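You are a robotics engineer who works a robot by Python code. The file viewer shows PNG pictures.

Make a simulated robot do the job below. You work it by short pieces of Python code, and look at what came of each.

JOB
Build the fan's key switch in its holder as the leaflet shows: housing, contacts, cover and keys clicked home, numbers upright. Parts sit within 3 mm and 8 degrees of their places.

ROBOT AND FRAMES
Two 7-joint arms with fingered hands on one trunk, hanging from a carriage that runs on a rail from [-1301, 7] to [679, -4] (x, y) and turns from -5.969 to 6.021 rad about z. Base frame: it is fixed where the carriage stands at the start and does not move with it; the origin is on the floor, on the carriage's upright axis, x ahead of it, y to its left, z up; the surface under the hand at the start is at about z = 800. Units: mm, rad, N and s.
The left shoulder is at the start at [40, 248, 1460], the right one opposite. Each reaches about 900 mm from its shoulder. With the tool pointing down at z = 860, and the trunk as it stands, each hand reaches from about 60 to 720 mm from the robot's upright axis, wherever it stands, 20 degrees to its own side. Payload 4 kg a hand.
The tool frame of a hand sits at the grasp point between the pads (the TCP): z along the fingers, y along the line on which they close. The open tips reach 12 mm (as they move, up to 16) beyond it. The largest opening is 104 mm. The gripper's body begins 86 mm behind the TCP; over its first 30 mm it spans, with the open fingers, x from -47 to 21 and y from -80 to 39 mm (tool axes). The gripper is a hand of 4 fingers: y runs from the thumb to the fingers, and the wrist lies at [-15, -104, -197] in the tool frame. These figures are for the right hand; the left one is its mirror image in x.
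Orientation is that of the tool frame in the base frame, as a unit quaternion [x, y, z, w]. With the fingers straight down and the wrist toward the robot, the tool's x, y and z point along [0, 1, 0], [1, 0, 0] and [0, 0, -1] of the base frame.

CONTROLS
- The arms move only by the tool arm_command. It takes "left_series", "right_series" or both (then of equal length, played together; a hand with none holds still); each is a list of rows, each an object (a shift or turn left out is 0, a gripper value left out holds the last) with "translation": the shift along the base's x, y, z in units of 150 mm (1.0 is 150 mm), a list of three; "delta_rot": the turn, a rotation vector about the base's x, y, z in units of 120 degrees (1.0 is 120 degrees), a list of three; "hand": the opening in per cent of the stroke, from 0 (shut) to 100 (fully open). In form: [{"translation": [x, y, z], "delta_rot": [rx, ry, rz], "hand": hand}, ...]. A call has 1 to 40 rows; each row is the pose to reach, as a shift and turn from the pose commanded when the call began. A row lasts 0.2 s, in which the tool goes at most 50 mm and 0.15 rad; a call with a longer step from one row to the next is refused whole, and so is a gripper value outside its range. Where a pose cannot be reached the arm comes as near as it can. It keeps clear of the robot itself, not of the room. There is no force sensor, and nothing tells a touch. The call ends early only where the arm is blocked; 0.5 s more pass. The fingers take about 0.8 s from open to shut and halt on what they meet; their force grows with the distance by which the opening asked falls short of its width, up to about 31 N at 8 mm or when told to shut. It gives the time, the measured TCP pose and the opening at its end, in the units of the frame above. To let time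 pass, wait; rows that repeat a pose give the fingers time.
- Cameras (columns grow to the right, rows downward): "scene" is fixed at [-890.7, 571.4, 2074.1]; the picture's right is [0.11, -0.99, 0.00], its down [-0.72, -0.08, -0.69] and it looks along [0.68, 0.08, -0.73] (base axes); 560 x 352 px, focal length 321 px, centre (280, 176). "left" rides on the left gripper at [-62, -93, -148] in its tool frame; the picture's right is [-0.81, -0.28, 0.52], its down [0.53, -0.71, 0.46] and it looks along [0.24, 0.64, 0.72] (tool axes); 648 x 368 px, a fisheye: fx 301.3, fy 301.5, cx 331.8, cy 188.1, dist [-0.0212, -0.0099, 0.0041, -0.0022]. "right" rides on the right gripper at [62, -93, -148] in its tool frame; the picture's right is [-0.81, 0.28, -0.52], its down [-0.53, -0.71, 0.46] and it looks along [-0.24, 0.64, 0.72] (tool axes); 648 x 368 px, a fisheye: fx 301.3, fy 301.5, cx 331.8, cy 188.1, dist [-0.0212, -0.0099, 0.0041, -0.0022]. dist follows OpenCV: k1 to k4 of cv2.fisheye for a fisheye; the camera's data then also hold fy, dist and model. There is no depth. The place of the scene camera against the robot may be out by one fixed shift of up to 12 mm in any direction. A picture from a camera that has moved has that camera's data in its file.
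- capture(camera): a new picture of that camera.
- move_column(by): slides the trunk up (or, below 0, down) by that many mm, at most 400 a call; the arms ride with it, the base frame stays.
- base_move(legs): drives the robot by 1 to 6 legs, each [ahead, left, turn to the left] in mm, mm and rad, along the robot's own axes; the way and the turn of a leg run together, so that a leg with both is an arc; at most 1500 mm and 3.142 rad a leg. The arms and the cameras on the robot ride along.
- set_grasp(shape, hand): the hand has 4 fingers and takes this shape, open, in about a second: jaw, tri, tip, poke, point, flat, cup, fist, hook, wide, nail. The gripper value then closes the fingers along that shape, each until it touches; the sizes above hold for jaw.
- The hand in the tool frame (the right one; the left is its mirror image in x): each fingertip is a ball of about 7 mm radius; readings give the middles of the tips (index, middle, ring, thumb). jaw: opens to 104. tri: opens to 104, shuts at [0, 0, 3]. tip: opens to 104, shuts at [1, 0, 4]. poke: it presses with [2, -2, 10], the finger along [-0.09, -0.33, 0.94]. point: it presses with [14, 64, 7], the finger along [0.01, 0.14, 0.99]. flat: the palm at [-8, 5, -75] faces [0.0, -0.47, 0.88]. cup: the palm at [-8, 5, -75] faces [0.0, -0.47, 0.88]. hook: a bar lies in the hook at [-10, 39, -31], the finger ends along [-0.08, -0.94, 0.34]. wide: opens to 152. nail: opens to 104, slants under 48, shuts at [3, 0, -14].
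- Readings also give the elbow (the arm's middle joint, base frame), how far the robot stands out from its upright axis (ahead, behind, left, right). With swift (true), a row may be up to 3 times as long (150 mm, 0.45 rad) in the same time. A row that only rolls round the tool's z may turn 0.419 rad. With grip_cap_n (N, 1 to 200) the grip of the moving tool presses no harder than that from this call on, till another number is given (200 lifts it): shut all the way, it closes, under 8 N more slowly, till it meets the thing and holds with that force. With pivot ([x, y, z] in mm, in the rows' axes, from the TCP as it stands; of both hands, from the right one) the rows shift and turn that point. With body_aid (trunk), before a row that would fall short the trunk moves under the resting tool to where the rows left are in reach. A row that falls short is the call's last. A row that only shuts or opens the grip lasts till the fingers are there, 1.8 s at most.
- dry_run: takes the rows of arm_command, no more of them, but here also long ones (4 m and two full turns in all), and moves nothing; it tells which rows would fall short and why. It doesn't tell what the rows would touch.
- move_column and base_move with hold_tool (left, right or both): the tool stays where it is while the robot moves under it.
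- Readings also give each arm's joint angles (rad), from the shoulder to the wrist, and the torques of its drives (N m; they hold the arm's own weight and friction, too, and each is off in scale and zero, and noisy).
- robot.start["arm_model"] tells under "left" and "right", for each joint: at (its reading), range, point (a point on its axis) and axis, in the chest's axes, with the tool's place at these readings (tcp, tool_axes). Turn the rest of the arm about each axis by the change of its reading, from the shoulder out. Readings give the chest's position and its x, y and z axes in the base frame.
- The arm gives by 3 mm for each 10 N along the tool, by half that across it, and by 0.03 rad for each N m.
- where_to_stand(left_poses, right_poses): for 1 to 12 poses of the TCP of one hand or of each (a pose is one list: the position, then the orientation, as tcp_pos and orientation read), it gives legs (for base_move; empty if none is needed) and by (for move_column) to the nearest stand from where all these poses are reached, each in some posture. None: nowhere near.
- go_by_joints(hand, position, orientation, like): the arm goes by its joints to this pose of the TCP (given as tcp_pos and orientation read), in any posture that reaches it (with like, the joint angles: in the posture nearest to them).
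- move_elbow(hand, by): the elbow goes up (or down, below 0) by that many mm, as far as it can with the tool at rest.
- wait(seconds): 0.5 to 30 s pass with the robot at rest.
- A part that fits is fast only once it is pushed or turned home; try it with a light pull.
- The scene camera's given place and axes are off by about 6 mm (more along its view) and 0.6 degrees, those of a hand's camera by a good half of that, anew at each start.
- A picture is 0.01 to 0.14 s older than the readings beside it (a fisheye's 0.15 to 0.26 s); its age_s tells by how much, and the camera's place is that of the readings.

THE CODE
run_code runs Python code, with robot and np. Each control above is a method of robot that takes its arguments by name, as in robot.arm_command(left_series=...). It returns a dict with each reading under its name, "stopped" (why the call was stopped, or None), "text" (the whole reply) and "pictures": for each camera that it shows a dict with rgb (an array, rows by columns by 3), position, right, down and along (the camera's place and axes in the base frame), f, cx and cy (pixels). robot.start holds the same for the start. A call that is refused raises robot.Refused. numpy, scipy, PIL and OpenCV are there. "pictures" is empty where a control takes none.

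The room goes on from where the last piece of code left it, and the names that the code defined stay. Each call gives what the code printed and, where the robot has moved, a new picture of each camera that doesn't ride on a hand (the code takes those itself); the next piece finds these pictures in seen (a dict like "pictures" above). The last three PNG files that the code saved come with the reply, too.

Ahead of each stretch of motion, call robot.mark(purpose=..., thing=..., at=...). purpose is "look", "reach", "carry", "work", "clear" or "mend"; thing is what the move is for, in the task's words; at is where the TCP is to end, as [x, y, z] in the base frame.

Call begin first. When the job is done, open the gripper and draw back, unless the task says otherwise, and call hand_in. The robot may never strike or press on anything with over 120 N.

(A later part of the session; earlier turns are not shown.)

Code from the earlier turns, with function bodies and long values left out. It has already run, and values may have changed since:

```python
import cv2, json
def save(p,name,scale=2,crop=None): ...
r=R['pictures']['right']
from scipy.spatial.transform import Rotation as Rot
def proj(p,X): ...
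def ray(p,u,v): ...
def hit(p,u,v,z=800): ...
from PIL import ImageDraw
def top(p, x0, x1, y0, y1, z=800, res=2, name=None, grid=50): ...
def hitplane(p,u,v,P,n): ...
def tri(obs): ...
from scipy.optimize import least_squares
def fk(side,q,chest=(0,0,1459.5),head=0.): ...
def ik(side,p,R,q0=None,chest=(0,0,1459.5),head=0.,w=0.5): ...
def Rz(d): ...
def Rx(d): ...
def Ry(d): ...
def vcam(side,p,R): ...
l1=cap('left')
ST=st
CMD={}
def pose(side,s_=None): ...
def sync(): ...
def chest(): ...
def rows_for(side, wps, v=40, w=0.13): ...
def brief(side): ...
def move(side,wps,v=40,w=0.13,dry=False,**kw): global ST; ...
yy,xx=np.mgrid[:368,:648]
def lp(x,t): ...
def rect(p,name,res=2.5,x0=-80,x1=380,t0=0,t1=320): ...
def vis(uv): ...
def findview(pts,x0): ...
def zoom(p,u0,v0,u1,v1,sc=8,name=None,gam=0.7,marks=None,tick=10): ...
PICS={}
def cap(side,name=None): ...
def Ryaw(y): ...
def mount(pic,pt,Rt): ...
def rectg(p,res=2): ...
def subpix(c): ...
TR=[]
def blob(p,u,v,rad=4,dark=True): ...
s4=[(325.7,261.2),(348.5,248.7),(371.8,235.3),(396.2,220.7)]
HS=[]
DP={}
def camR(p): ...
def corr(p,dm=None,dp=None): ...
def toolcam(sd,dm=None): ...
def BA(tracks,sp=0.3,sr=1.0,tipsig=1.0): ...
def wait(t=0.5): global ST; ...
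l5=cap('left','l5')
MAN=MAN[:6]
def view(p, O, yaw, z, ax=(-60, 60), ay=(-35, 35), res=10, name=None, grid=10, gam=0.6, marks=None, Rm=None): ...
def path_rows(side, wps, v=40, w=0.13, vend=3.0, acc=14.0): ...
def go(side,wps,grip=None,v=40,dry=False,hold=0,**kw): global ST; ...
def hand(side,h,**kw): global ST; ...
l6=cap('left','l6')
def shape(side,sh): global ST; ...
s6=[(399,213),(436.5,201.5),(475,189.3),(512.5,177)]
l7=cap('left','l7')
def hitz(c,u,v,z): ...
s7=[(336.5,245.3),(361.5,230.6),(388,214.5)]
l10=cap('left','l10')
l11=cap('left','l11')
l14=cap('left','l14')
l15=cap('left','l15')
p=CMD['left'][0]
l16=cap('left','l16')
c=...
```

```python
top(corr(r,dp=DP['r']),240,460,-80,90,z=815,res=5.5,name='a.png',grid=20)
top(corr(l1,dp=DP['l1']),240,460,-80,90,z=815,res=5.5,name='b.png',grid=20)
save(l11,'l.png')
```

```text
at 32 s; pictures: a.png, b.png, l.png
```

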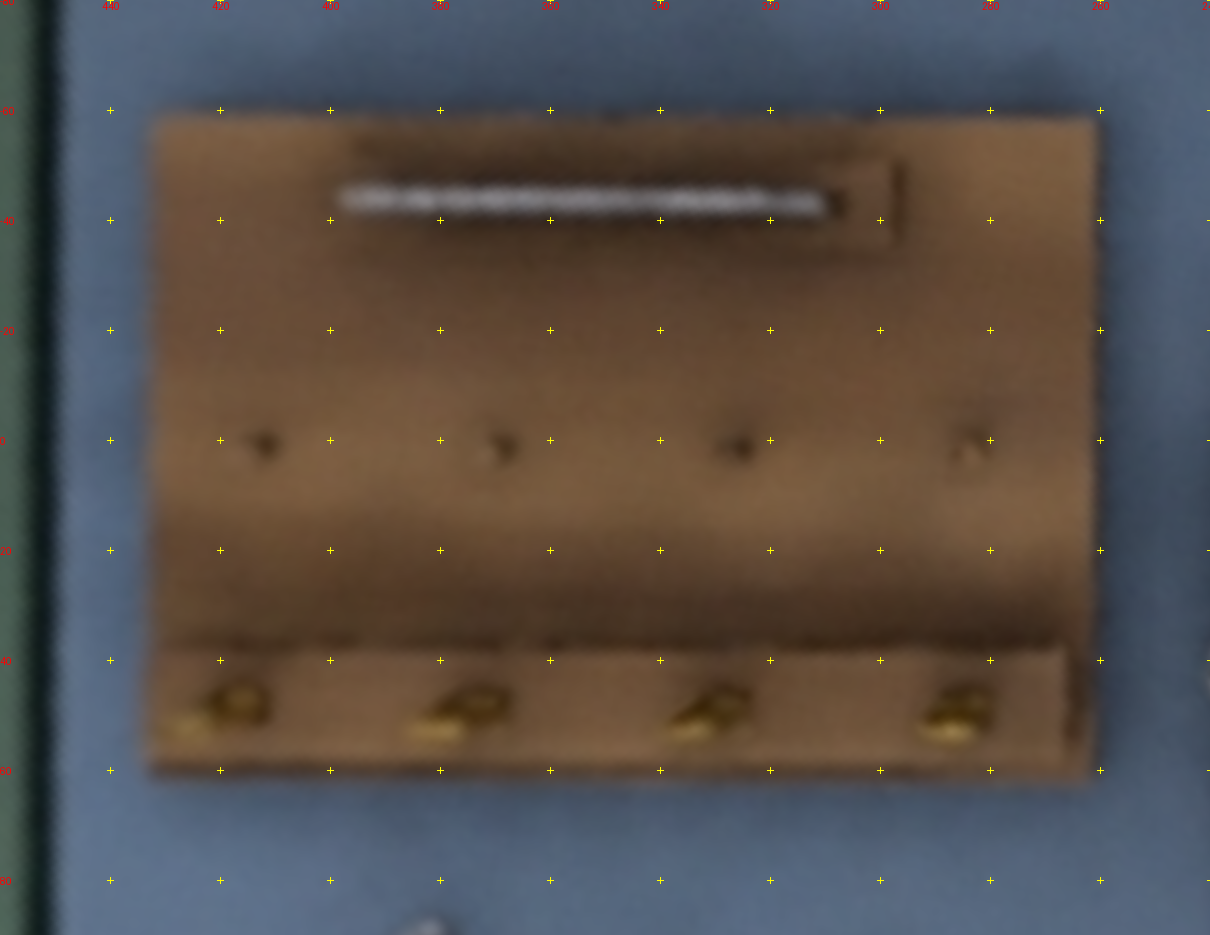

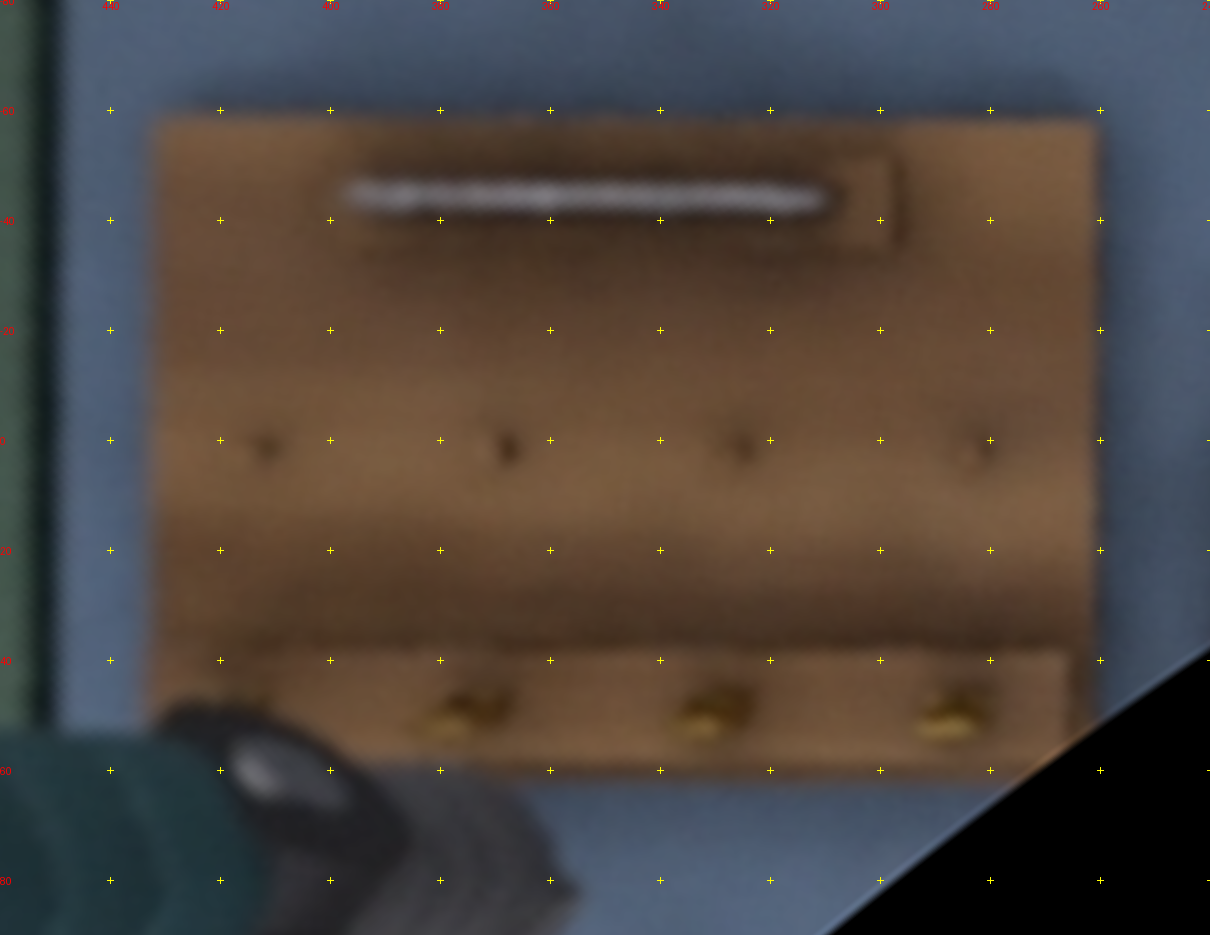

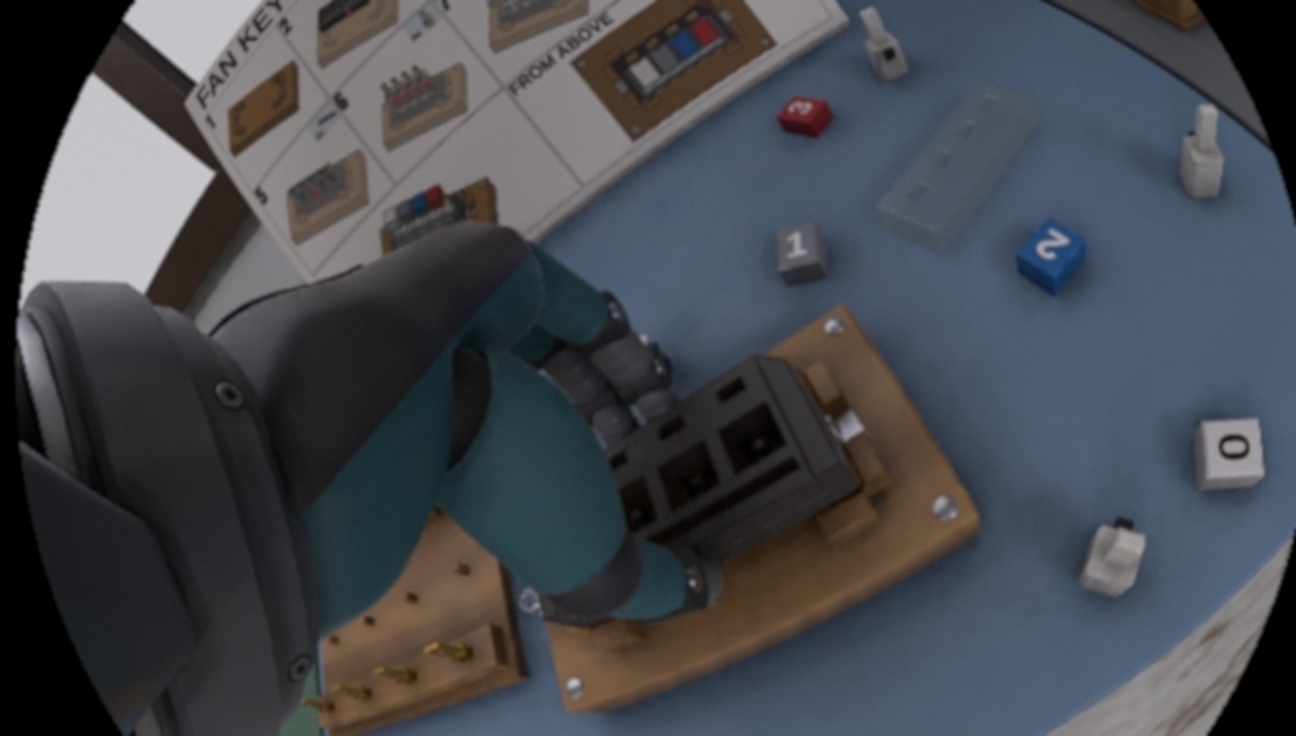

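```python
for x in (283,415):
    q,e,P=ik('left',np.array([x,47,835]),Ryaw(-90),ST['left_joint angles'],**chest()); print(q,e,P[3])
robot.mark(purpose='clear',thing='housing',at=[150,42,870])
p=CMD['left'][0]
go('left',[(p+[0,0,-4],None,0,4)],grip=58)
robot.mark(purpose='reach',thing='contact',at=[283,47,833])
go('left',[(p+[0,0,32],None),([283,47,872],None)])
shape('left','tip')
go('left',[([283,47,858],None,22,5)],hold=2); print(ST['left_fingertips'])
l17=cap('left','l17'); zoom(l17,220,120,520,368,4,'a.png',marks=proj(toolcam('left'),l17['tips'])); save(l17,'l.png')
```

```text
[ 0.4   0.59 -0.59  0.88  1.54 -0.89 -1.48] 0.003683732792562212 [  22.84  280.08 1211.82]
[ 0.82  0.39 -0.74  0.18  1.74 -0.86 -1.85] 45.288117727063785 [  87.91  173.95 1265.72]
left t 33.4 pos [150.   44.  837.2] err [ 0.   1.5 -0.3] roterr [ 0.11 -0.11 -0.  ] open 60.7 stopped None q [0.051, 0.789, -0.66, 1.466, 1.377, -0.653, -1.091] chestz 1460.0
left t 36.0 pos [283.2  47.5 873.6] err [0.2 0.5 1.6] roterr [ 0.11 -0.11 -0.  ] open 60.5 stopped None q [0.361, 0.684, -0.602, 1.079, 1.52, -0.906, -1.33] chestz 1460.0
left t 36.9 pos [283.2  47.6 873.5] err [0.2 0.6 1.5] roterr [ 0.11 -0.11 -0.  ] open 99.3 stopped None q [0.361, 0.684, -0.602, 1.079, 1.52, -0.904, -1.33] chestz 1460.0
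[[-2.7, 58.1, 2.6], [9.3, -4.5, -43.6], [24.3, -6.9, -54.1], [1.1, -59.3, 1.6]]
left t 38.4 pos [283.3  47.5 858.2] err [0.3 0.5 0.2] roterr [ 0.11 -0.11 -0.  ] open 23.3 stopped None q [0.37, 0.651, -0.599, 1.016, 1.527, -0.899, -1.379] chestz 1460.0
[[0.3, 16.9, 4.8], [9.0, -4.2, -46.9], [24.3, -6.9, -54.1], [0.1, -19.0, 3.2]]
at 38 s; pictures: scene, a.png, l.png
```

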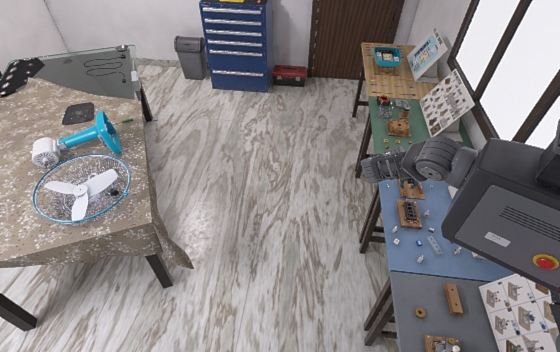

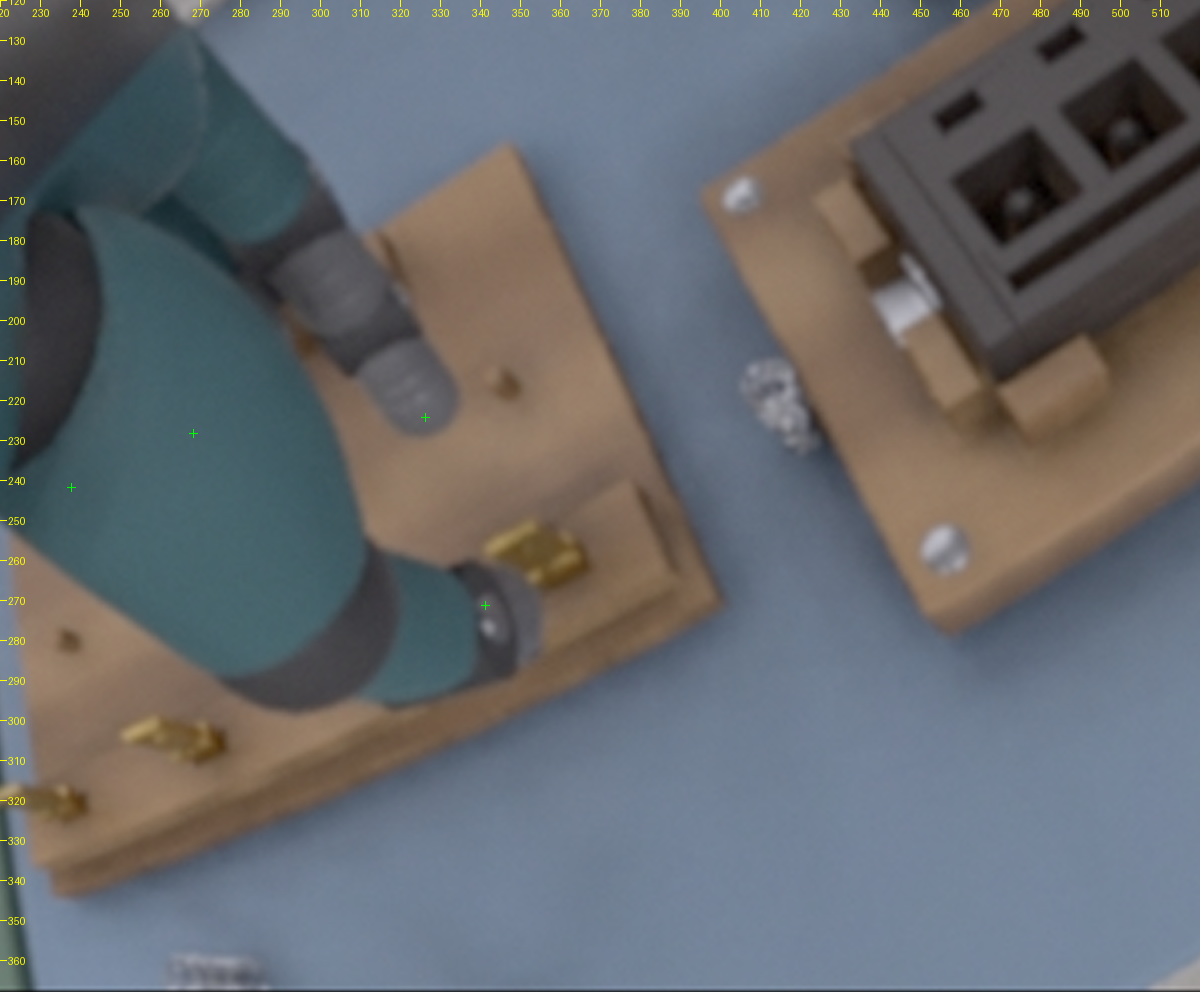

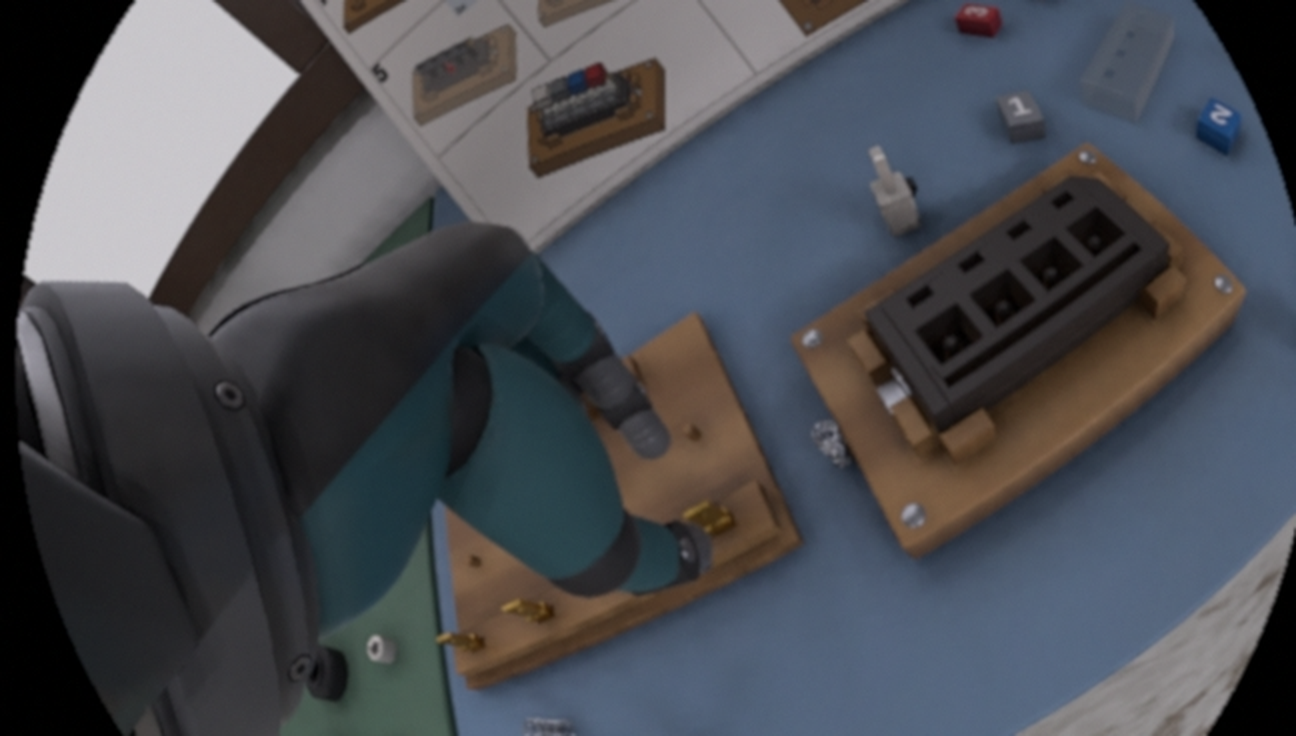

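```python
zoom(l17,320,235,385,285,16,'a.png',tick=5); zoom(l17,210,285,290,335,14,'b.png',tick=5); zoom(l11,145,305,255,365,11,'c.png',tick=5)
```

```text
at 38 s; pictures: a.png, b.png, c.png
```

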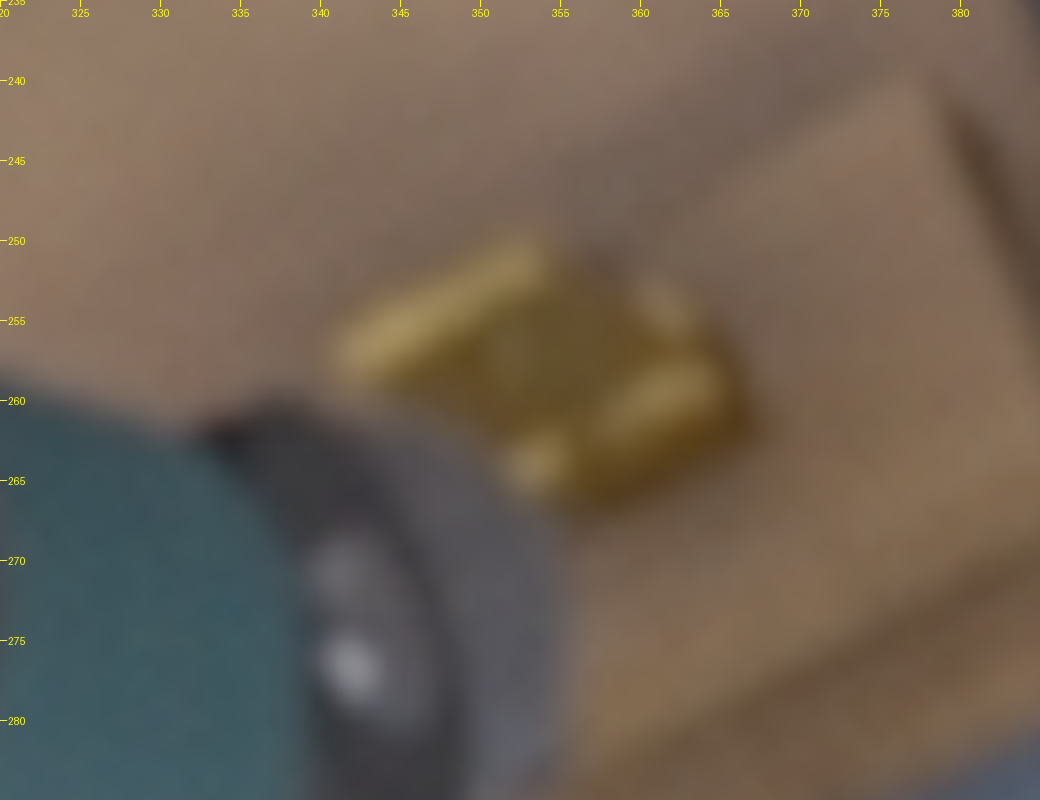

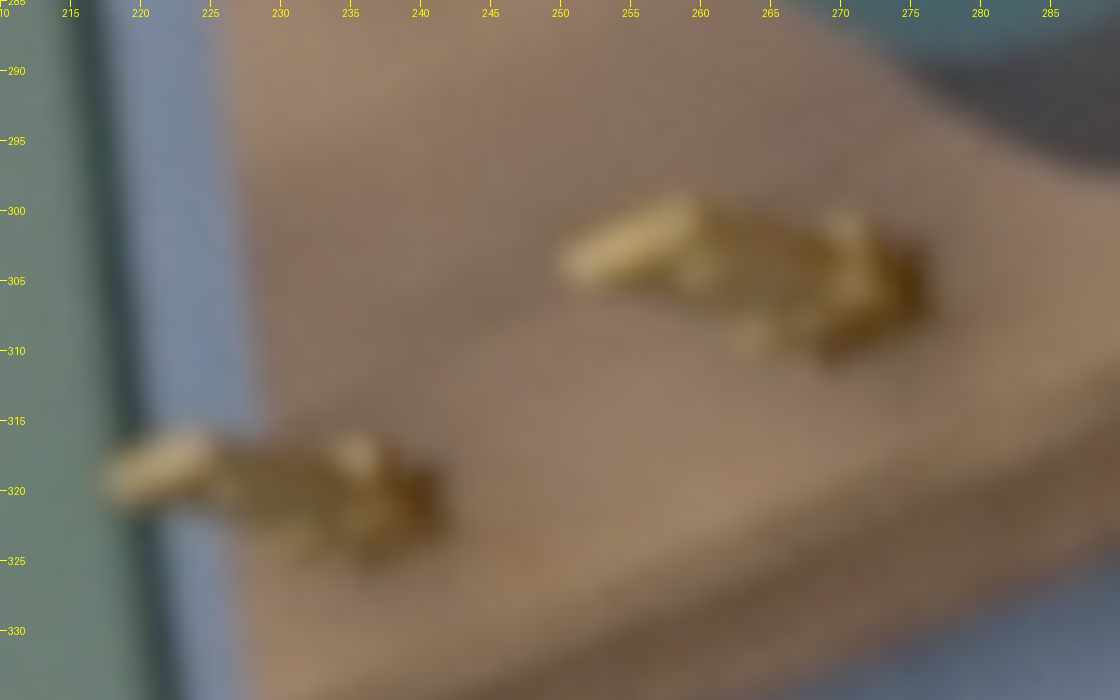

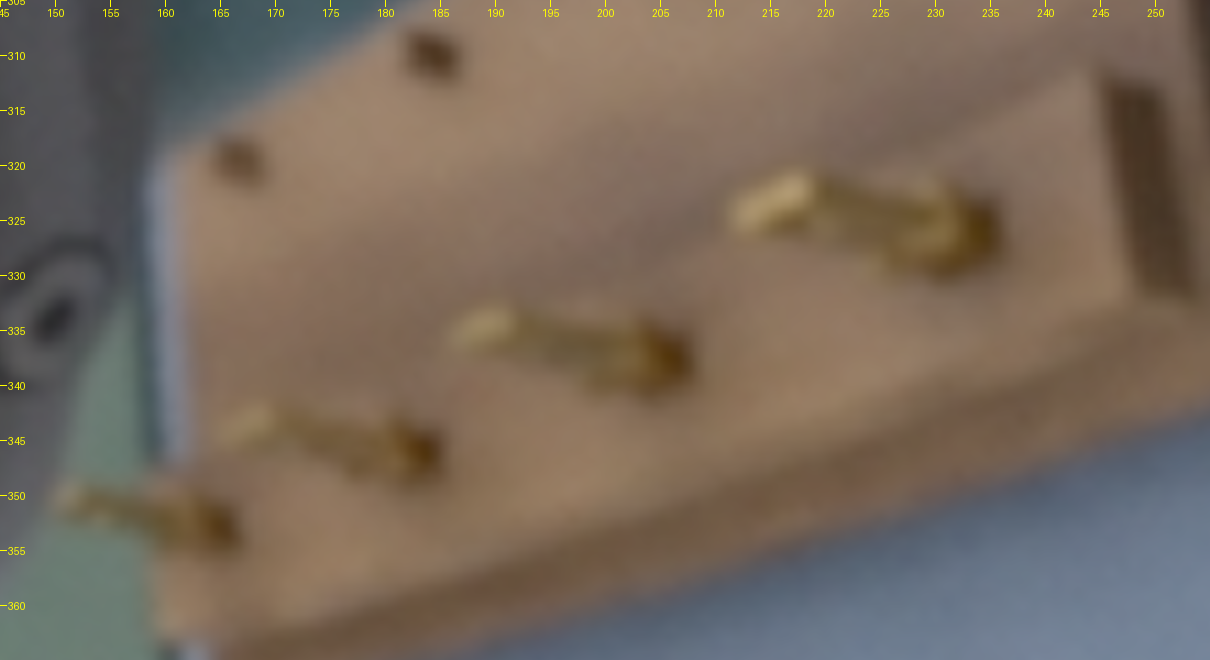

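```python
def disc(p,X,rad,ch='b',R=None,sub=.25):
    # centre of a grey screw on brown wood (by blue/red ratio), near 3D guess X
    c=corr(p); u,v=proj(c,np.array(X,float)); px=rad/np.linalg.norm(np.array(X)-c['position'])*301
    im=p['rgb'].astype(float); g=(im[...,2]+1)/(im[...,0]+1)
    for it in range(6):
        m=np.hypot(xx-u,yy-v)<=px*(1.9 if it<2 else 1.45)
        lo=np.percentile(g[m],15); hi=np.percentile(g[m],85); w=np.clip((g[m]-lo)/(hi-lo),.25,.75)-.25
        u,v=(w*xx[m]).sum()/w.sum(),(w*yy[m]).sum()/w.sum()
    return u,v
SCR=np.array([[224,81.5,818.5],[224,0.5,818.5],[77,82,818.5],[77,0.7,818.5]])
obsS={0:['l11','l12','l13','l14','l15','l16','l17'],1:['l17'],2:['l11','l12','l13','l14','l15','l16','l17'],3:['l11','l12','l13','l14','l15','l16','l17']}
TS=[]
for k in range(4):
    t=[(n,*disc(PICS[n],SCR[k],3.5),.35) for n in obsS[k]]; TS.append(t); print(np.array([o[1:3] for o in t]).ravel())
TS[0]+=MAN[0]; TS[1]+=MAN[1]
TS[2]+=[('r1',44.5,154.3,.4)]; TS[3]+=[('r1',84.8,160.4,.4)]
HO=np.array([151,41.3,838.])
TH=[]
for k,x in enumerate((33.4,11.1,-11.1,-33.4)):
    t=[]
    for n in (['l17'] if k<2 else ['l14','l15','l16','l17']):
        c=corr(PICS[n]); X_=HO+[x,-16,0]; t.append((n,*blob(PICS[n],*proj(c,X_),6*301/np.linalg.norm(X_-c['position'])),.3))
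    TH.append(t); print(np.array([o[1:3] for o in t]).ravel())
def fromtop(nm,x,y,z): return (nm,*proj(corr(PICS[nm],dp=DP[nm]),np.array([x,y,z])),.5)
TC=[[('l17',347.8,254.4,.4),('l11',215.3,323.3,.4),fromtop('r',287.5,52.6,815),fromtop('l1',287.7,51.3,815)],
    [('l11',188.8,334.8,.4),fromtop('r',334.5,52.6,815),fromtop('l1',332.5,51.3,815)],
    [('l17',255,302.3,.4),('l11',167.5,343.8,.5),fromtop('r',381,52.6,815),fromtop('l1',378.5,51.3,815)],
    [('l17',221.2,318.4,.4),('l11',151.3,350.5,.6),fromtop('r',426.5,52.4,815)]]
H6=[[('l6',*blob(l6,*s6[k],12),.3),('l7',*blob(l7,*s7[k-1],9),.5)] for k in (1,2,3)]
for t,k in zip(H6[1:],(0,1)): t.append(('l10',*blob(l10,*[(335,212.5),(365,194.3)][k],11),.5))
HS2=[[o for o in t if o[0] not in('l3','l4')]+[('l5',*blob(l5,*c,8),.3)] for t,c in zip(HS,s4)]
TRACKS=TS+TH[2:]+TC+HS2+MAN[2:]+[[o for o in t if o[0] not in('l2','l3')] for t in TR if len([o for o in t if o[0] not in('l2','l3')])>1]
X=BA(TRACKS,sp=.7,sr=1.5,tipsig=100); print(X[:14])
```

```text
[286.35 343.51 282.15 344.93 276.83 345.37 271.98 344.4  272.25 344.31 273.35 343.58 456.31 257.25]
[405.02 168.12]
[472.23 253.37 475.1  251.61 476.12 248.85 473.36 247.45 472.57 247.86 472.03 247.69 611.58 141.22]
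[416.53 162.35 416.66 157.58 415.14 152.11 411.19 148.13 405.97 140.98 412.   150.94 543.03  66.89]
[459.56 147.74]
[485.27 130.72]
[334.87 212.46 335.33 212.72 335.66 212.55 509.01 114.61]
[364.95 193.75 365.06 194.36 365.08 194.38 530.84  99.64]
l 4 rms 0.11 [ 0.03  0.14 -0.05 -0.2   0.11  0.22]
l1 22 rms 0.18 [-0.2  -0.77 -0.26  1.01 -0.5   0.01]
l11 7 rms 0.32 [-0.22  0.41 -0.29 -0.04 -0.23 -1.02]
l12 3 rms 0.29 [-0.86  0.12  0.25  0.43 -0.62 -0.62]
l13 3 rms 0.23 [-0.02  0.21 -0.68 -0.1  -0.09 -1.04]
l14 5 rms 0.25 [ 1.17 -0.47 -0.24 -0.27  0.71  0.88]
l15 5 rms 3.1 [ 0.14 -0.24  0.7  -0.14  0.39  0.92]
l16 5 rms 0.4 [ 1.25  0.3  -0.47 -0.13  0.6  -0.74]
l17 9 rms 2.03 [-0.38 -0.08  1.19 -0.19 -0.26  1.61]
l4 5 rms 0.03 [-0.01  0.26  0.13 -0.63  0.17 -0.63]
l5 4 rms 0.04 [-0.31  0.14 -0.13 -0.2  -0.35  0.08]
r 11 rms 0.23 [ 0.08  0.62 -0.11 -1.05  0.24 -0.6 ]
r1 18 rms 0.15 [-0.02 -0.55  0.05  0.95  0.15  0.84]
tip left [-1.06  0.46]
tip left [-1.11  0.21]
tip left [-0.5   0.27]
tip left [-0.97 -0.41]
tip right [-0.29 -1.78]
tip right [-0.25 -1.81]
cost 155.28607743624744 dm [ 2.02  1.33 -1.28 -3.87 -0.65 -3.27  0.83  0.7  -0.87 -0.64  3.01  1.6 ] 
sd [1.32 1.3  1.53 3.09 2.35 2.19 1.63 1.62 1.64 2.7  2.87 2.31]
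[[ 221.17   83.2   822.52]
 [ 220.65    3.62  822.99]
 [  77.22   84.26  821.43]
 [  76.77    4.21  823.53]
 [ 137.8    27.64  840.53]
 [ 115.83   27.94  840.63]
 [ 282.67   48.63  836.1 ]
 [ 326.14   48.28  836.65]
 [ 369.99   48.26  836.83]
 [ 414.2    47.89  836.36]
 [ 214.51 -118.22  819.63]
 [ 197.04 -131.96  819.67]
 [ 179.75 -145.54  819.58]
 [ 162.43 -159.22  819.58]]
at 38 s; pictures: none, as the robot has not moved
```

```python
zoom(l17,385,40,640,280,4.5,'a.png',marks=[o[1:3] for t in TS+TH for o in t if o[0]=='l17'])
zoom(l15,260,120,500,368,4.5,'b.png',marks=[o[1:3] for t in TS+TH for o in t if o[0]=='l15'])
```

```text
at 38 s; pictures: a.png, b.png
```

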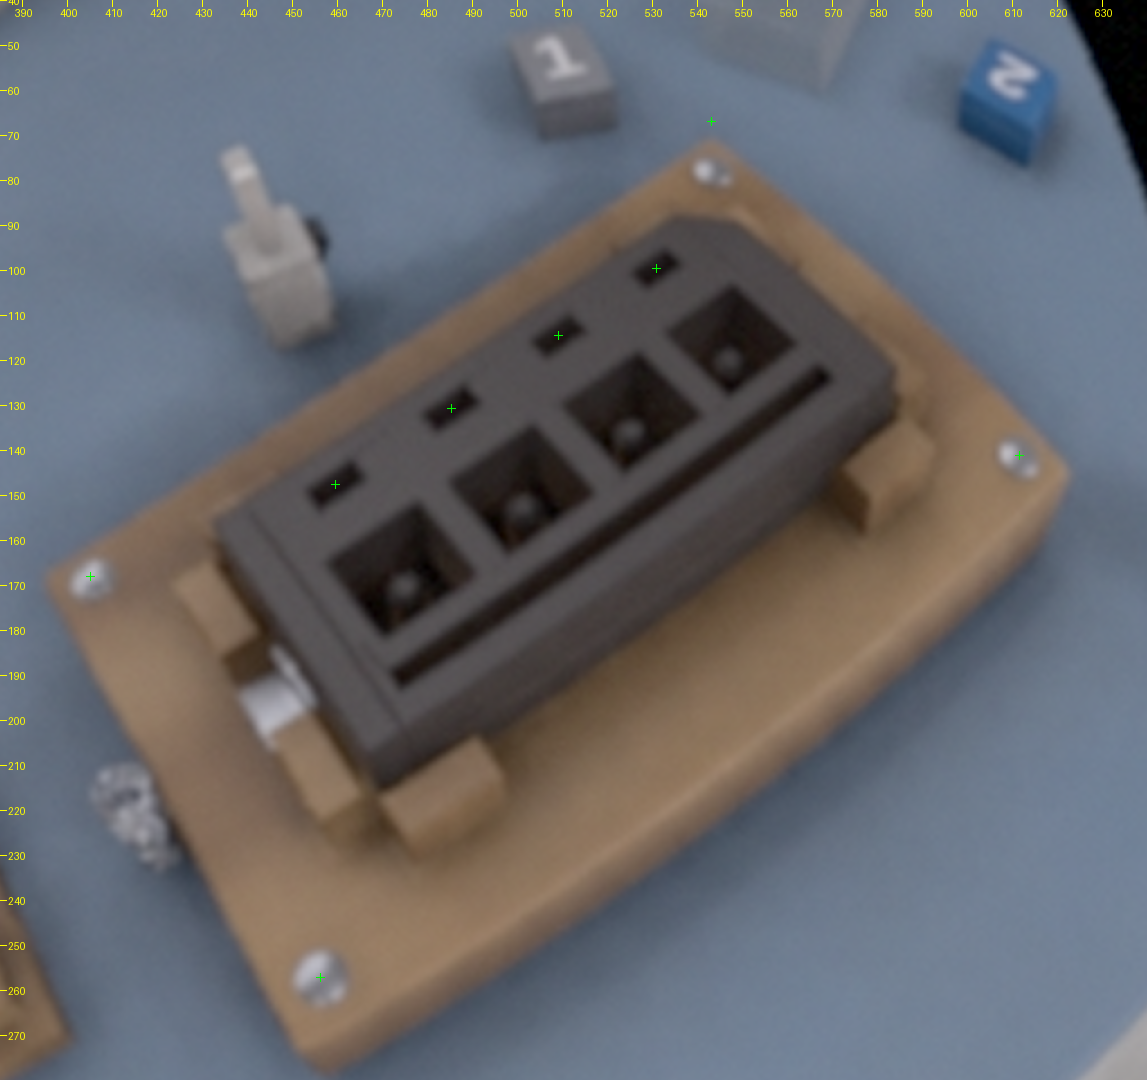

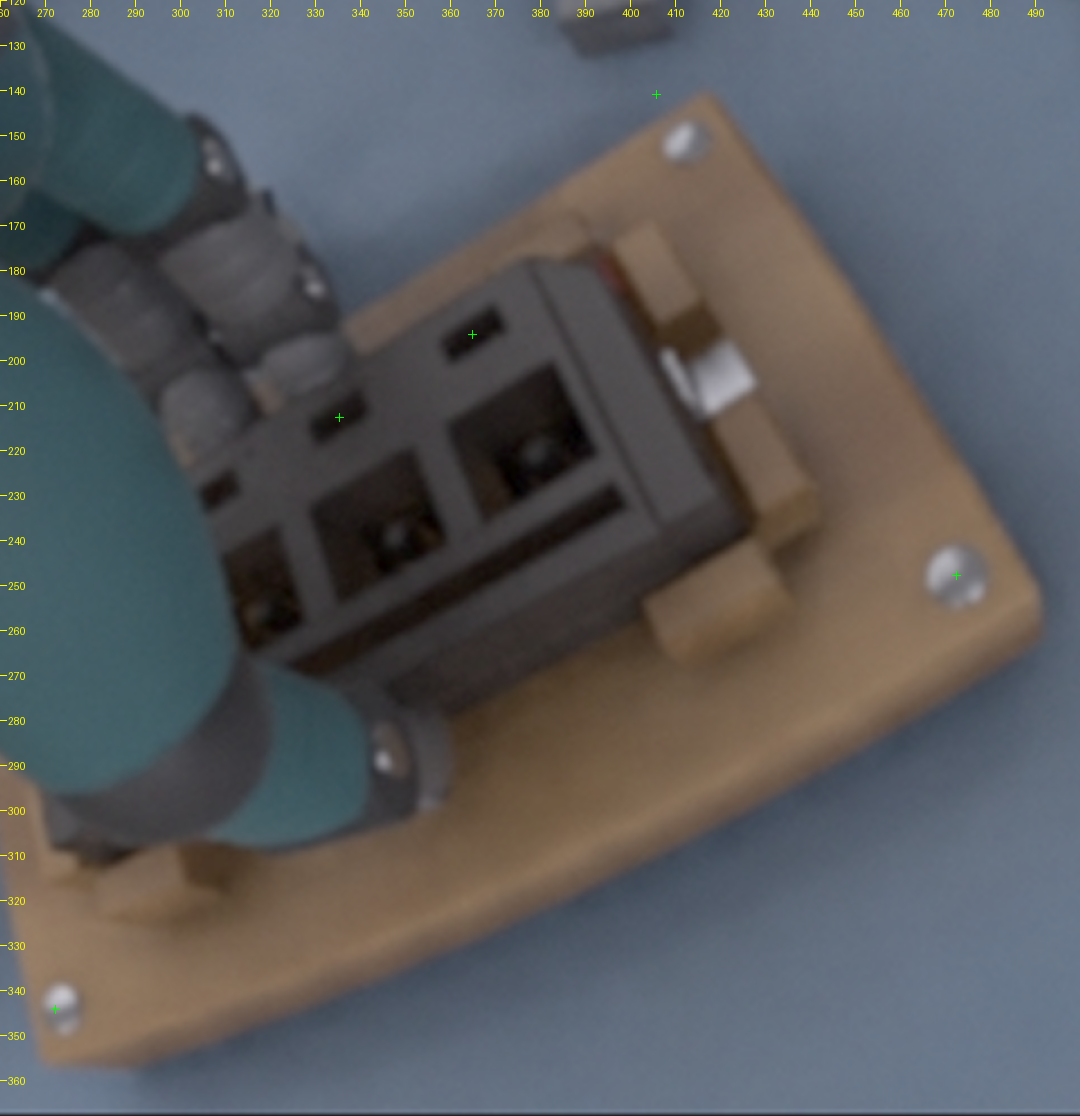

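```python
def patch(c,O,half,res=4,yaw=0):
    hx,hy_=(half,half) if np.isscalar(half) else half
    xs=np.arange(-hx*res,hx*res+.1)/res; ys=np.arange(-hy_*res,hy_*res+.1)/res; XX,YY=np.meshgrid(xs,ys)
    P=np.stack([XX,YY,0*XX],-1)@Rz(yaw).T+O; uv=proj(c,P).astype(np.float32)
    return cv2.remap(c['rgb'].astype(np.float32),uv[...,0],uv[...,1],cv2.INTER_CUBIC),XX,YY
def findscrew(c,X,S=5):
    im,XX,YY=patch(c,X,5.5+S); g=np.clip((im[...,0]-im[...,2])/(im[...,0]+im[...,2]+1),0.03,.14)
    a=np.arange(-22,23)/4; rr=np.hypot(*np.meshgrid(a,a)); T=np.clip((rr-3.5)/1.0+.5,0,1).astype(np.float32); M=(rr<=5.5).astype(np.float32)
    o=subpix(cv2.matchTemplate(g.astype(np.float32),T,cv2.TM_CCOEFF_NORMED,mask=M))
    if o is None or not o[2]>.8: return None
    return proj(c,np.array(X)+[o[0]/4-S,o[1]/4-S,0])
def findrect(c,X,w,h,S=4,mg=1.8,thr=.8):
    hx,hy_=w/2+mg,h/2+mg; nx,ny=int(hx*4),int(hy_*4)
    im,XX,YY=patch(c,X,(nx/4+S,ny/4+S)); g=im.mean(-1)
    A,B=np.meshgrid(np.arange(-nx,nx+1)/4,np.arange(-ny,ny+1)/4); T=1-np.clip((w/2-abs(A))/1.+.5,0,1)*np.clip((h/2-abs(B))/1.+.5,0,1)
    o=subpix(cv2.matchTemplate(g.astype(np.float32),T.astype(np.float32),cv2.TM_CCOEFF_NORMED))
    if o is None or not o[2]>thr: return None
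    return proj(c,np.array(X)+[o[0]/4-S,o[1]/4-S,0])
SCR=X[:4].copy(); HO=np.array([149,43.7,840.6])
def mktrack(nms,fn,X_,sig=.3):
    t=[]
    for n in nms:
        c=corr(PICS[n]); uv=proj(c,X_)
        if not(5<uv[0]<643 and 5<uv[1]<363): continue
        o=fn(c,X_)
        if o is not None: t.append((n,*o,sig))
    return t
NS=['l11','l12','l13','l14','l15','l16','l17','r','r1','r2','l1']
TS=[mktrack(NS,findscrew,X_) for X_ in SCR]; print([[o[0] for o in t] for t in TS])
NH=['l14','l15','l16','l17']
TH=[mktrack(NH,lambda c,X_:findrect(c,X_,8.4,4.6),HO+[x,-16,0]) for x in (-11.1,-33.3)]+[mktrack(NH,lambda c,X_:findrect(c,X_,16.3,15.3,thr=.7),HO+[x,2,0]) for x in (-11.1,-33.3)]
print([[o[0] for o in t] for t in TH])
REST=TC+HS2+MAN[2:]+[[o for o in t if o[0] not in('l2','l3')] for t in TR if len([o for o in t if o[0] not in('l2','l3')])>1]
X=BA(TS+TH+REST,sp=.7,sr=1.5,tipsig=3); print(X[:16])
```

```text
[['l11', 'l12', 'l13', 'l14', 'l15', 'l16', 'l17', 'r'], ['l17', 'r', 'l1'], ['l11', 'l12', 'l13', 'l14', 'l15', 'l16', 'l17', 'r2'], ['l11', 'l12', 'l13', 'l14', 'l15', 'l16', 'l17', 'r1', 'r2']]
[['l14', 'l15', 'l16', 'l17'], ['l14', 'l15', 'l16', 'l17'], ['l14', 'l15', 'l16', 'l17'], ['l14', 'l15', 'l16', 'l17']]
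l 4 rms 0.12 [-0.01  0.12 -0.03 -0.15  0.05  0.17]
l1 22 rms 0.19 [-0.13 -0.79 -0.17  0.98 -0.47  0.02]
l11 7 rms 0.21 [ 0.06  0.6   0.18 -0.64 -0.19  0.09]
l12 3 rms 0.05 [-0.75  0.25  0.58 -0.02 -0.57  0.31]
l13 3 rms 0.07 [ 0.18  0.34 -0.2  -0.67  0.   -0.38]
l14 7 rms 0.08 [ 0.78 -0.63 -0.74  0.11  0.45  0.33]
l15 7 rms 0.03 [-0.29 -0.43  0.01  0.4  -0.16  0.16]
l16 7 rms 0.07 [ 1.03  0.25 -0.55 -0.14  0.89 -0.55]
l17 11 rms 0.1 [-0.37 -0.1   0.75  0.51 -0.12 -0.07]
l4 5 rms 0.03 [ 0.03  0.29  0.15 -0.66  0.23 -0.61]
l5 4 rms 0.04 [-0.21  0.13 -0.11 -0.18 -0.24  0.06]
r 11 rms 0.21 [ 0.    0.73 -0.07 -1.16  0.23 -0.64]
r1 15 rms 0.08 [ 0.05 -0.4  -0.08  0.86  0.06  0.45]
r2 2 rms 0.09 [ 0.02 -0.13  0.07  0.12  0.18  0.32]
tip left [-0.22  0.32]
tip left [-0.26  0.04]
tip left [0.34 0.08]
tip left [-0.1  -0.62]
tip right [-0.12 -0.81]
tip right [-0.11 -0.87]
cost 20.42495412725912 dm [ 1.57  1.5  -1.8  -3.66 -1.31 -3.49  0.58  0.14 -1.19 -0.05  3.51  0.9 ] 
sd [0.82 0.97 1.22 3.04 2.24 2.07 1.26 1.19 1.41 2.56 2.81 2.17]
[[ 221.21   83.39  822.88]
 [ 220.86    3.89  823.11]
 [  77.71   84.53  822.39]
 [  77.26    4.32  822.19]
 [ 138.17   28.25  842.19]
 [ 116.28   28.55  842.3 ]
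 [ 138.35   46.47  842.19]
 [ 116.46   46.54  842.29]
 [ 282.86   48.93  836.63]
 [ 326.24   48.66  837.12]
 [ 370.21   48.66  837.41]
 [ 414.45   48.33  836.93]
 [ 214.71 -117.86  819.98]
 [ 197.19 -131.59  820.09]
 [ 179.91 -145.19  819.99]
 [ 162.58 -158.87  819.99]]
at 38 s; pictures: none, as the robot has not moved
```

```python
SCR=X[:4].copy(); HY=-0.4; HO=np.array([149.3,44.4,842.2]); CT=X[8:12].copy(); CT[:,2]=837
def Hp(x,y,z=0): return HO+Rz(HY)@[x,y,z]
def tcp_of(c):
    t=toolcam(c['side']); R=camR(c)@camR(t).T; return c['position']-R@t['position'],R
def refine(p,obs,sp=.7,sr=1.5,show=True):
    P=np.array([o[0] for o in obs]); U=np.array([o[1] for o in obs])
    f=lambda d:np.r_[((proj(corr(p,dp=d),P)-U)/.25).ravel(),d/[sp,sp,sp,sr,sr,sr]]
    o=least_squares(f,np.zeros(6),loss='soft_l1',f_scale=2); c=corr(p,dp=o.x)
    if show: print('refine n',len(obs),'d',o.x,'res',np.abs(proj(c,P)-U).max(1))
    return c
def fid(p,slots=(),pockets=(),extra=()):
    c=corr(p); obs=[]
    def ok(X_):
        u,v=proj(c,X_); return 8<u<640 and 8<v<360
    for X_ in SCR:
        o=findscrew(c,X_) if ok(X_) else None
        if o is not None: obs.append((X_,o))
    for x in slots:
        o=findrect(c,Hp(x,-16),8.4,4.6,S=3) if ok(Hp(x,-16)) else None
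        if o is not None: obs.append((Hp(x,-16),o))
    for x in pockets:
        o=findrect(c,Hp(x,2.1),16.2,15.2,S=3,thr=.75) if ok(Hp(x,2.1)) else None
        if o is not None: obs.append((Hp(x,2.1),o))
    obs+=list(extra)
    return refine(p,obs) if obs else c
XS=(33,11,-11,-33)
c=fid(l17,XS,XS,[(CT[0],(347.8,254.4))]); tp,tR=tcp_of(c); print(tp,CMD['left'][0],np.degrees(Rot.from_matrix(tR@CMD['left'][1].T).as_rotvec()))
def boxlines(O,dx,dy,z0,z1,R=np.eye(3)):
    V=np.array([[sx*dx/2,sy*dy/2,z] for z in (z0,z1) for sx,sy in((1,1),(1,-1),(-1,-1),(-1,1))])@R.T+O
    return [(V[i],V[j]) for i,j in [(0,1),(1,2),(2,3),(3,0),(4,5),(5,6),(6,7),(7,4),(0,4),(1,5),(2,6),(3,7)]]
def over(c,lines,box,sc=14,name='a.png',gam=.7,marks=None):
    I=zoom(c,*box,sc,tick=5,gam=gam,marks=marks); D=ImageDraw.Draw(I)
    for a,b in lines:
        uv=(proj(c,np.array([a,b]))-box[:2])*sc; D.line(uv.ravel().tolist(),fill=(0,255,0))
    if name: I.save(name)
    return I
over(c,boxlines(CT[0],9.5,3,-15,0)+boxlines(CT[0],12,6,-19,-15),(320,235,385,285))
over(c,boxlines(CT[2],9.5,3,-15,0)+boxlines(CT[2],12,6,-19,-15)+boxlines(CT[3],9.5,3,-15,0)+boxlines(CT[3],12,6,-19,-15),(210,285,290,335),name='b.png')
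```

```text
refine n 13 d [-0.4  -0.04  0.53  0.73 -0.51  0.74] res [0.3  0.   0.17 0.19 0.18 0.11 0.07 0.05 0.3  0.17 0.14 0.19 0.4 ]
[282.95  47.49 859.35] [283.  47. 858.] [ 0.06 -0.19 -0.08]
at 38 s; pictures: a.png, b.png
```

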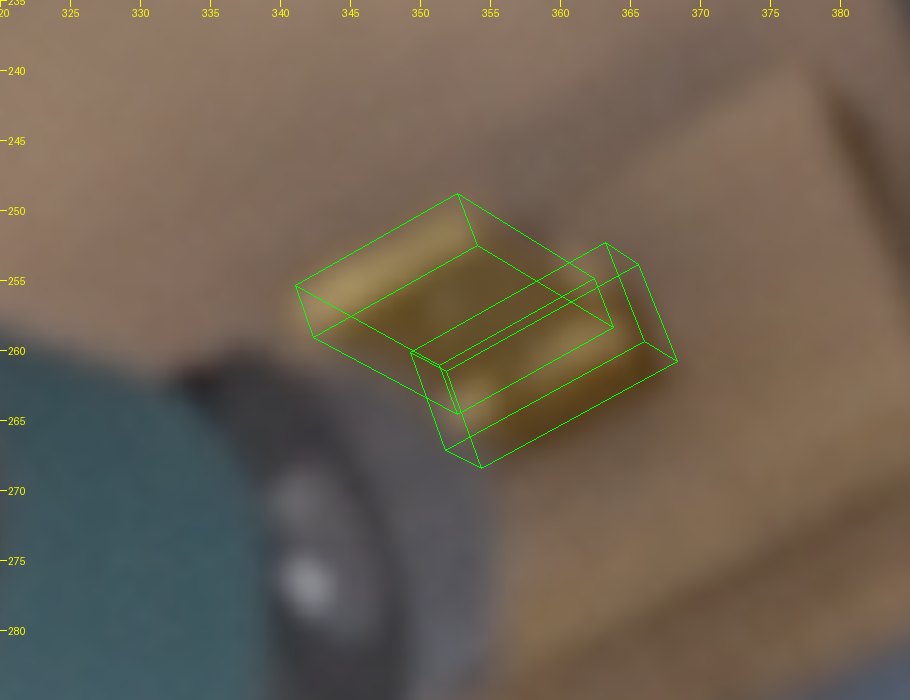

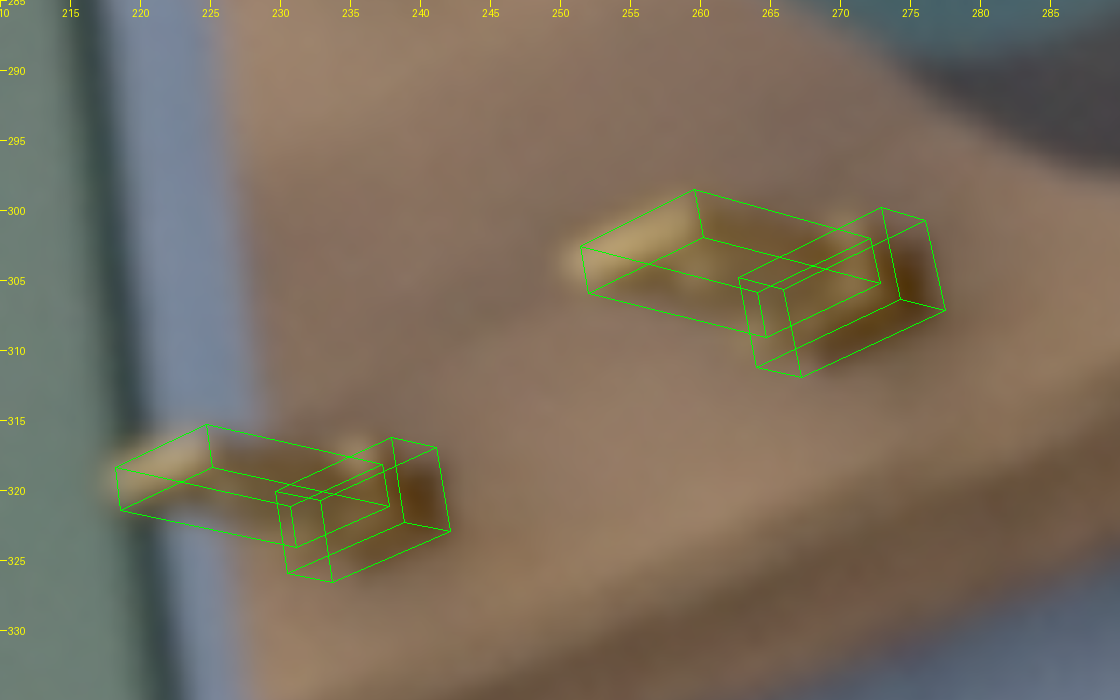

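```python
go('left',[([283.2,47.7,833.2],None,16,12)],grip=0,grip_cap_n=7); print(ST['left_fingertips'])
l18=cap('left','l18'); c=fid(l18,XS,XS); print(tcp_of(c)[0])
over(c,boxlines(CT[0],10,2,-14,0)+boxlines(CT[0],11,5.5,-18,-14),(300,210,380,280),marks=proj(toolcam('left'),l18['tips']))
```

```text
left t 40.5 pos [283.2  48.7 834.1] err [0.  1.  0.9] roterr [ 0.11 -0.11 -0.  ] open 0.0 stopped None q [0.396, 0.586, -0.592, 0.883, 1.543, -0.89, -1.48] chestz 1460.0
[[-2.6, 7.1, 3.2], [7.8, -3.0, -48.1], [24.5, -7.3, -57.4], [-0.5, -5.2, 2.9]]
refine n 12 d [ 0.5  -1.06 -0.95  1.43  0.13 -0.56] res [0.44 0.29 0.09 0.26 0.14 0.09 0.05 0.09 0.21 0.16 0.22 0.26]
[283.29  47.93 834.23]
at 40 s; pictures: scene, a.png
```

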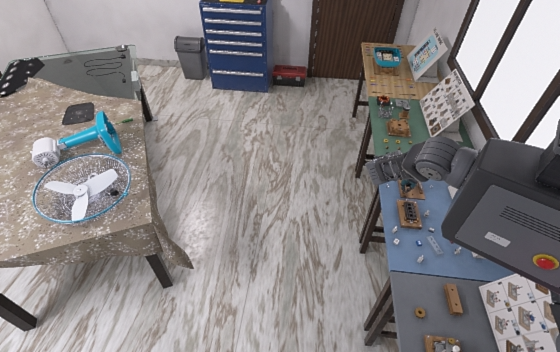

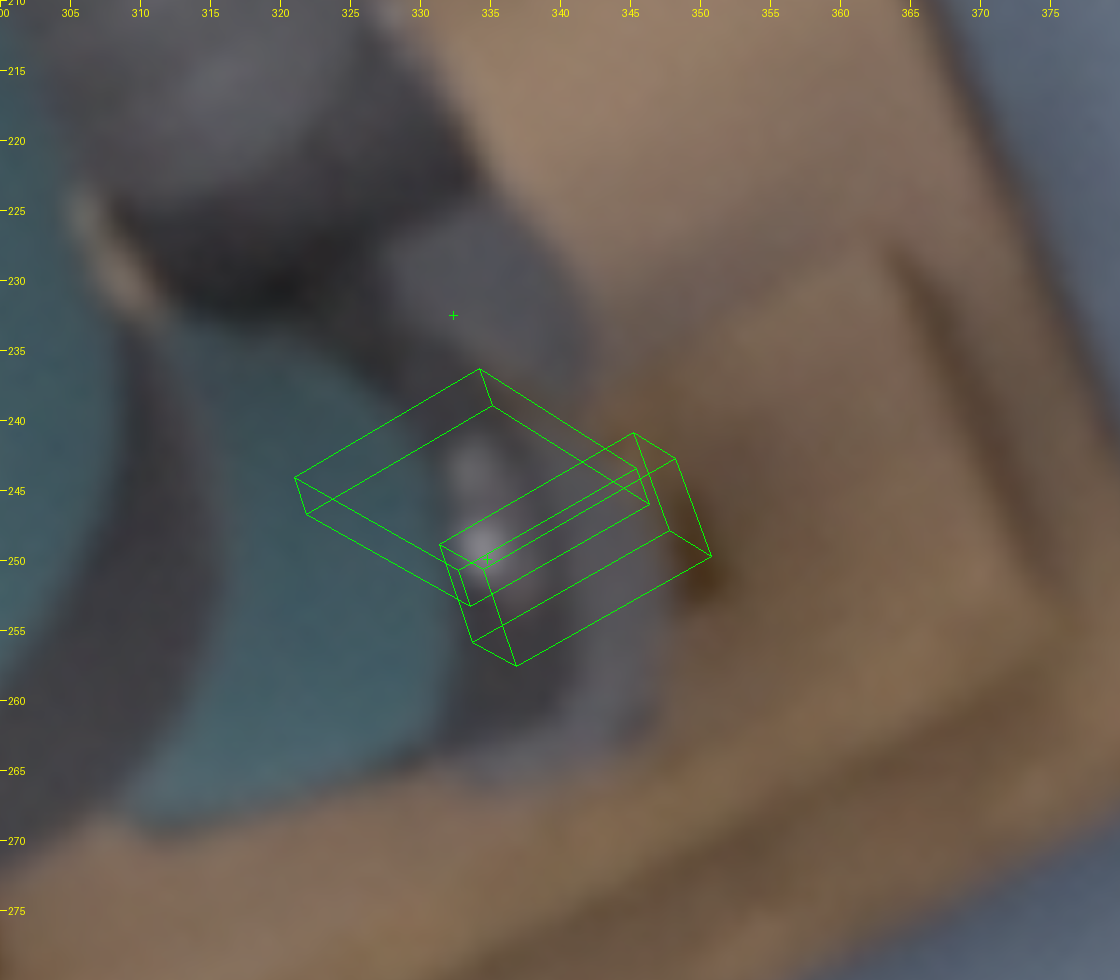

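```python
T=Hp(33,-16)
robot.mark(purpose='carry',thing='contact',at=[T[0],T[1],858])
p=CMD['left'][0]
go('left',[(p+[0,0,18],None,None,8),(p+[-10,0,50],None),([T[0]+15,T[1]-1,885],None),([T[0],T[1]-1,880],None)],hold=2); print(ST['left_fingertips'])
l19=cap('left','l19'); c=fid(l19,XS[1:],XS[1:]); tp,tR=tcp_of(c); print(tp)
O=tp+CT[0]-[283.29,47.93,834.23]
over(c,boxlines(O,10,2,-14,0)+boxlines(O,11,5.5,-18,-14)+boxlines(O,7.5,3.5,-30,-18)+boxlines(Hp(33,-16),8.4,4.6,0,0),(310,210,390,280))
zoom(c,310,210,390,280,14,'c.png',tick=5)
r4=cap('right','r4'); cr=fid(r4); over(cr,boxlines(O,7.5,3.5,-30,-18),(55,65,125,135),name='b.png')
```

```text
left t 42.7 pos [182.3  27.3 881.5] err [0.11 0.13 1.5 ] roterr [ 0.11 -0.11 -0.  ] open 0.0 stopped None q [0.129, 0.813, -0.642, 1.51, 1.356, -0.744, -1.004] chestz 1460.5
[[-1.3, 7.8, 4.0], [7.8, -1.6, -57.7], [25.5, -4.0, -65.0], [-0.1, -4.1, 3.6]]
refine n 9 d [ 1.15  0.37 -0.17 -0.35  0.36 -0.96] res [0.12 0.31 0.16 0.06 0.05 0.07 0.14 0.2  0.27]
[182.67  27.48 882.19]
refine n 2 d [-0.06 -0.16 -0.    0.26 -0.03  0.22] res [0.09 0.09]
at 43 s; pictures: scene, a.png, c.png, b.png
```

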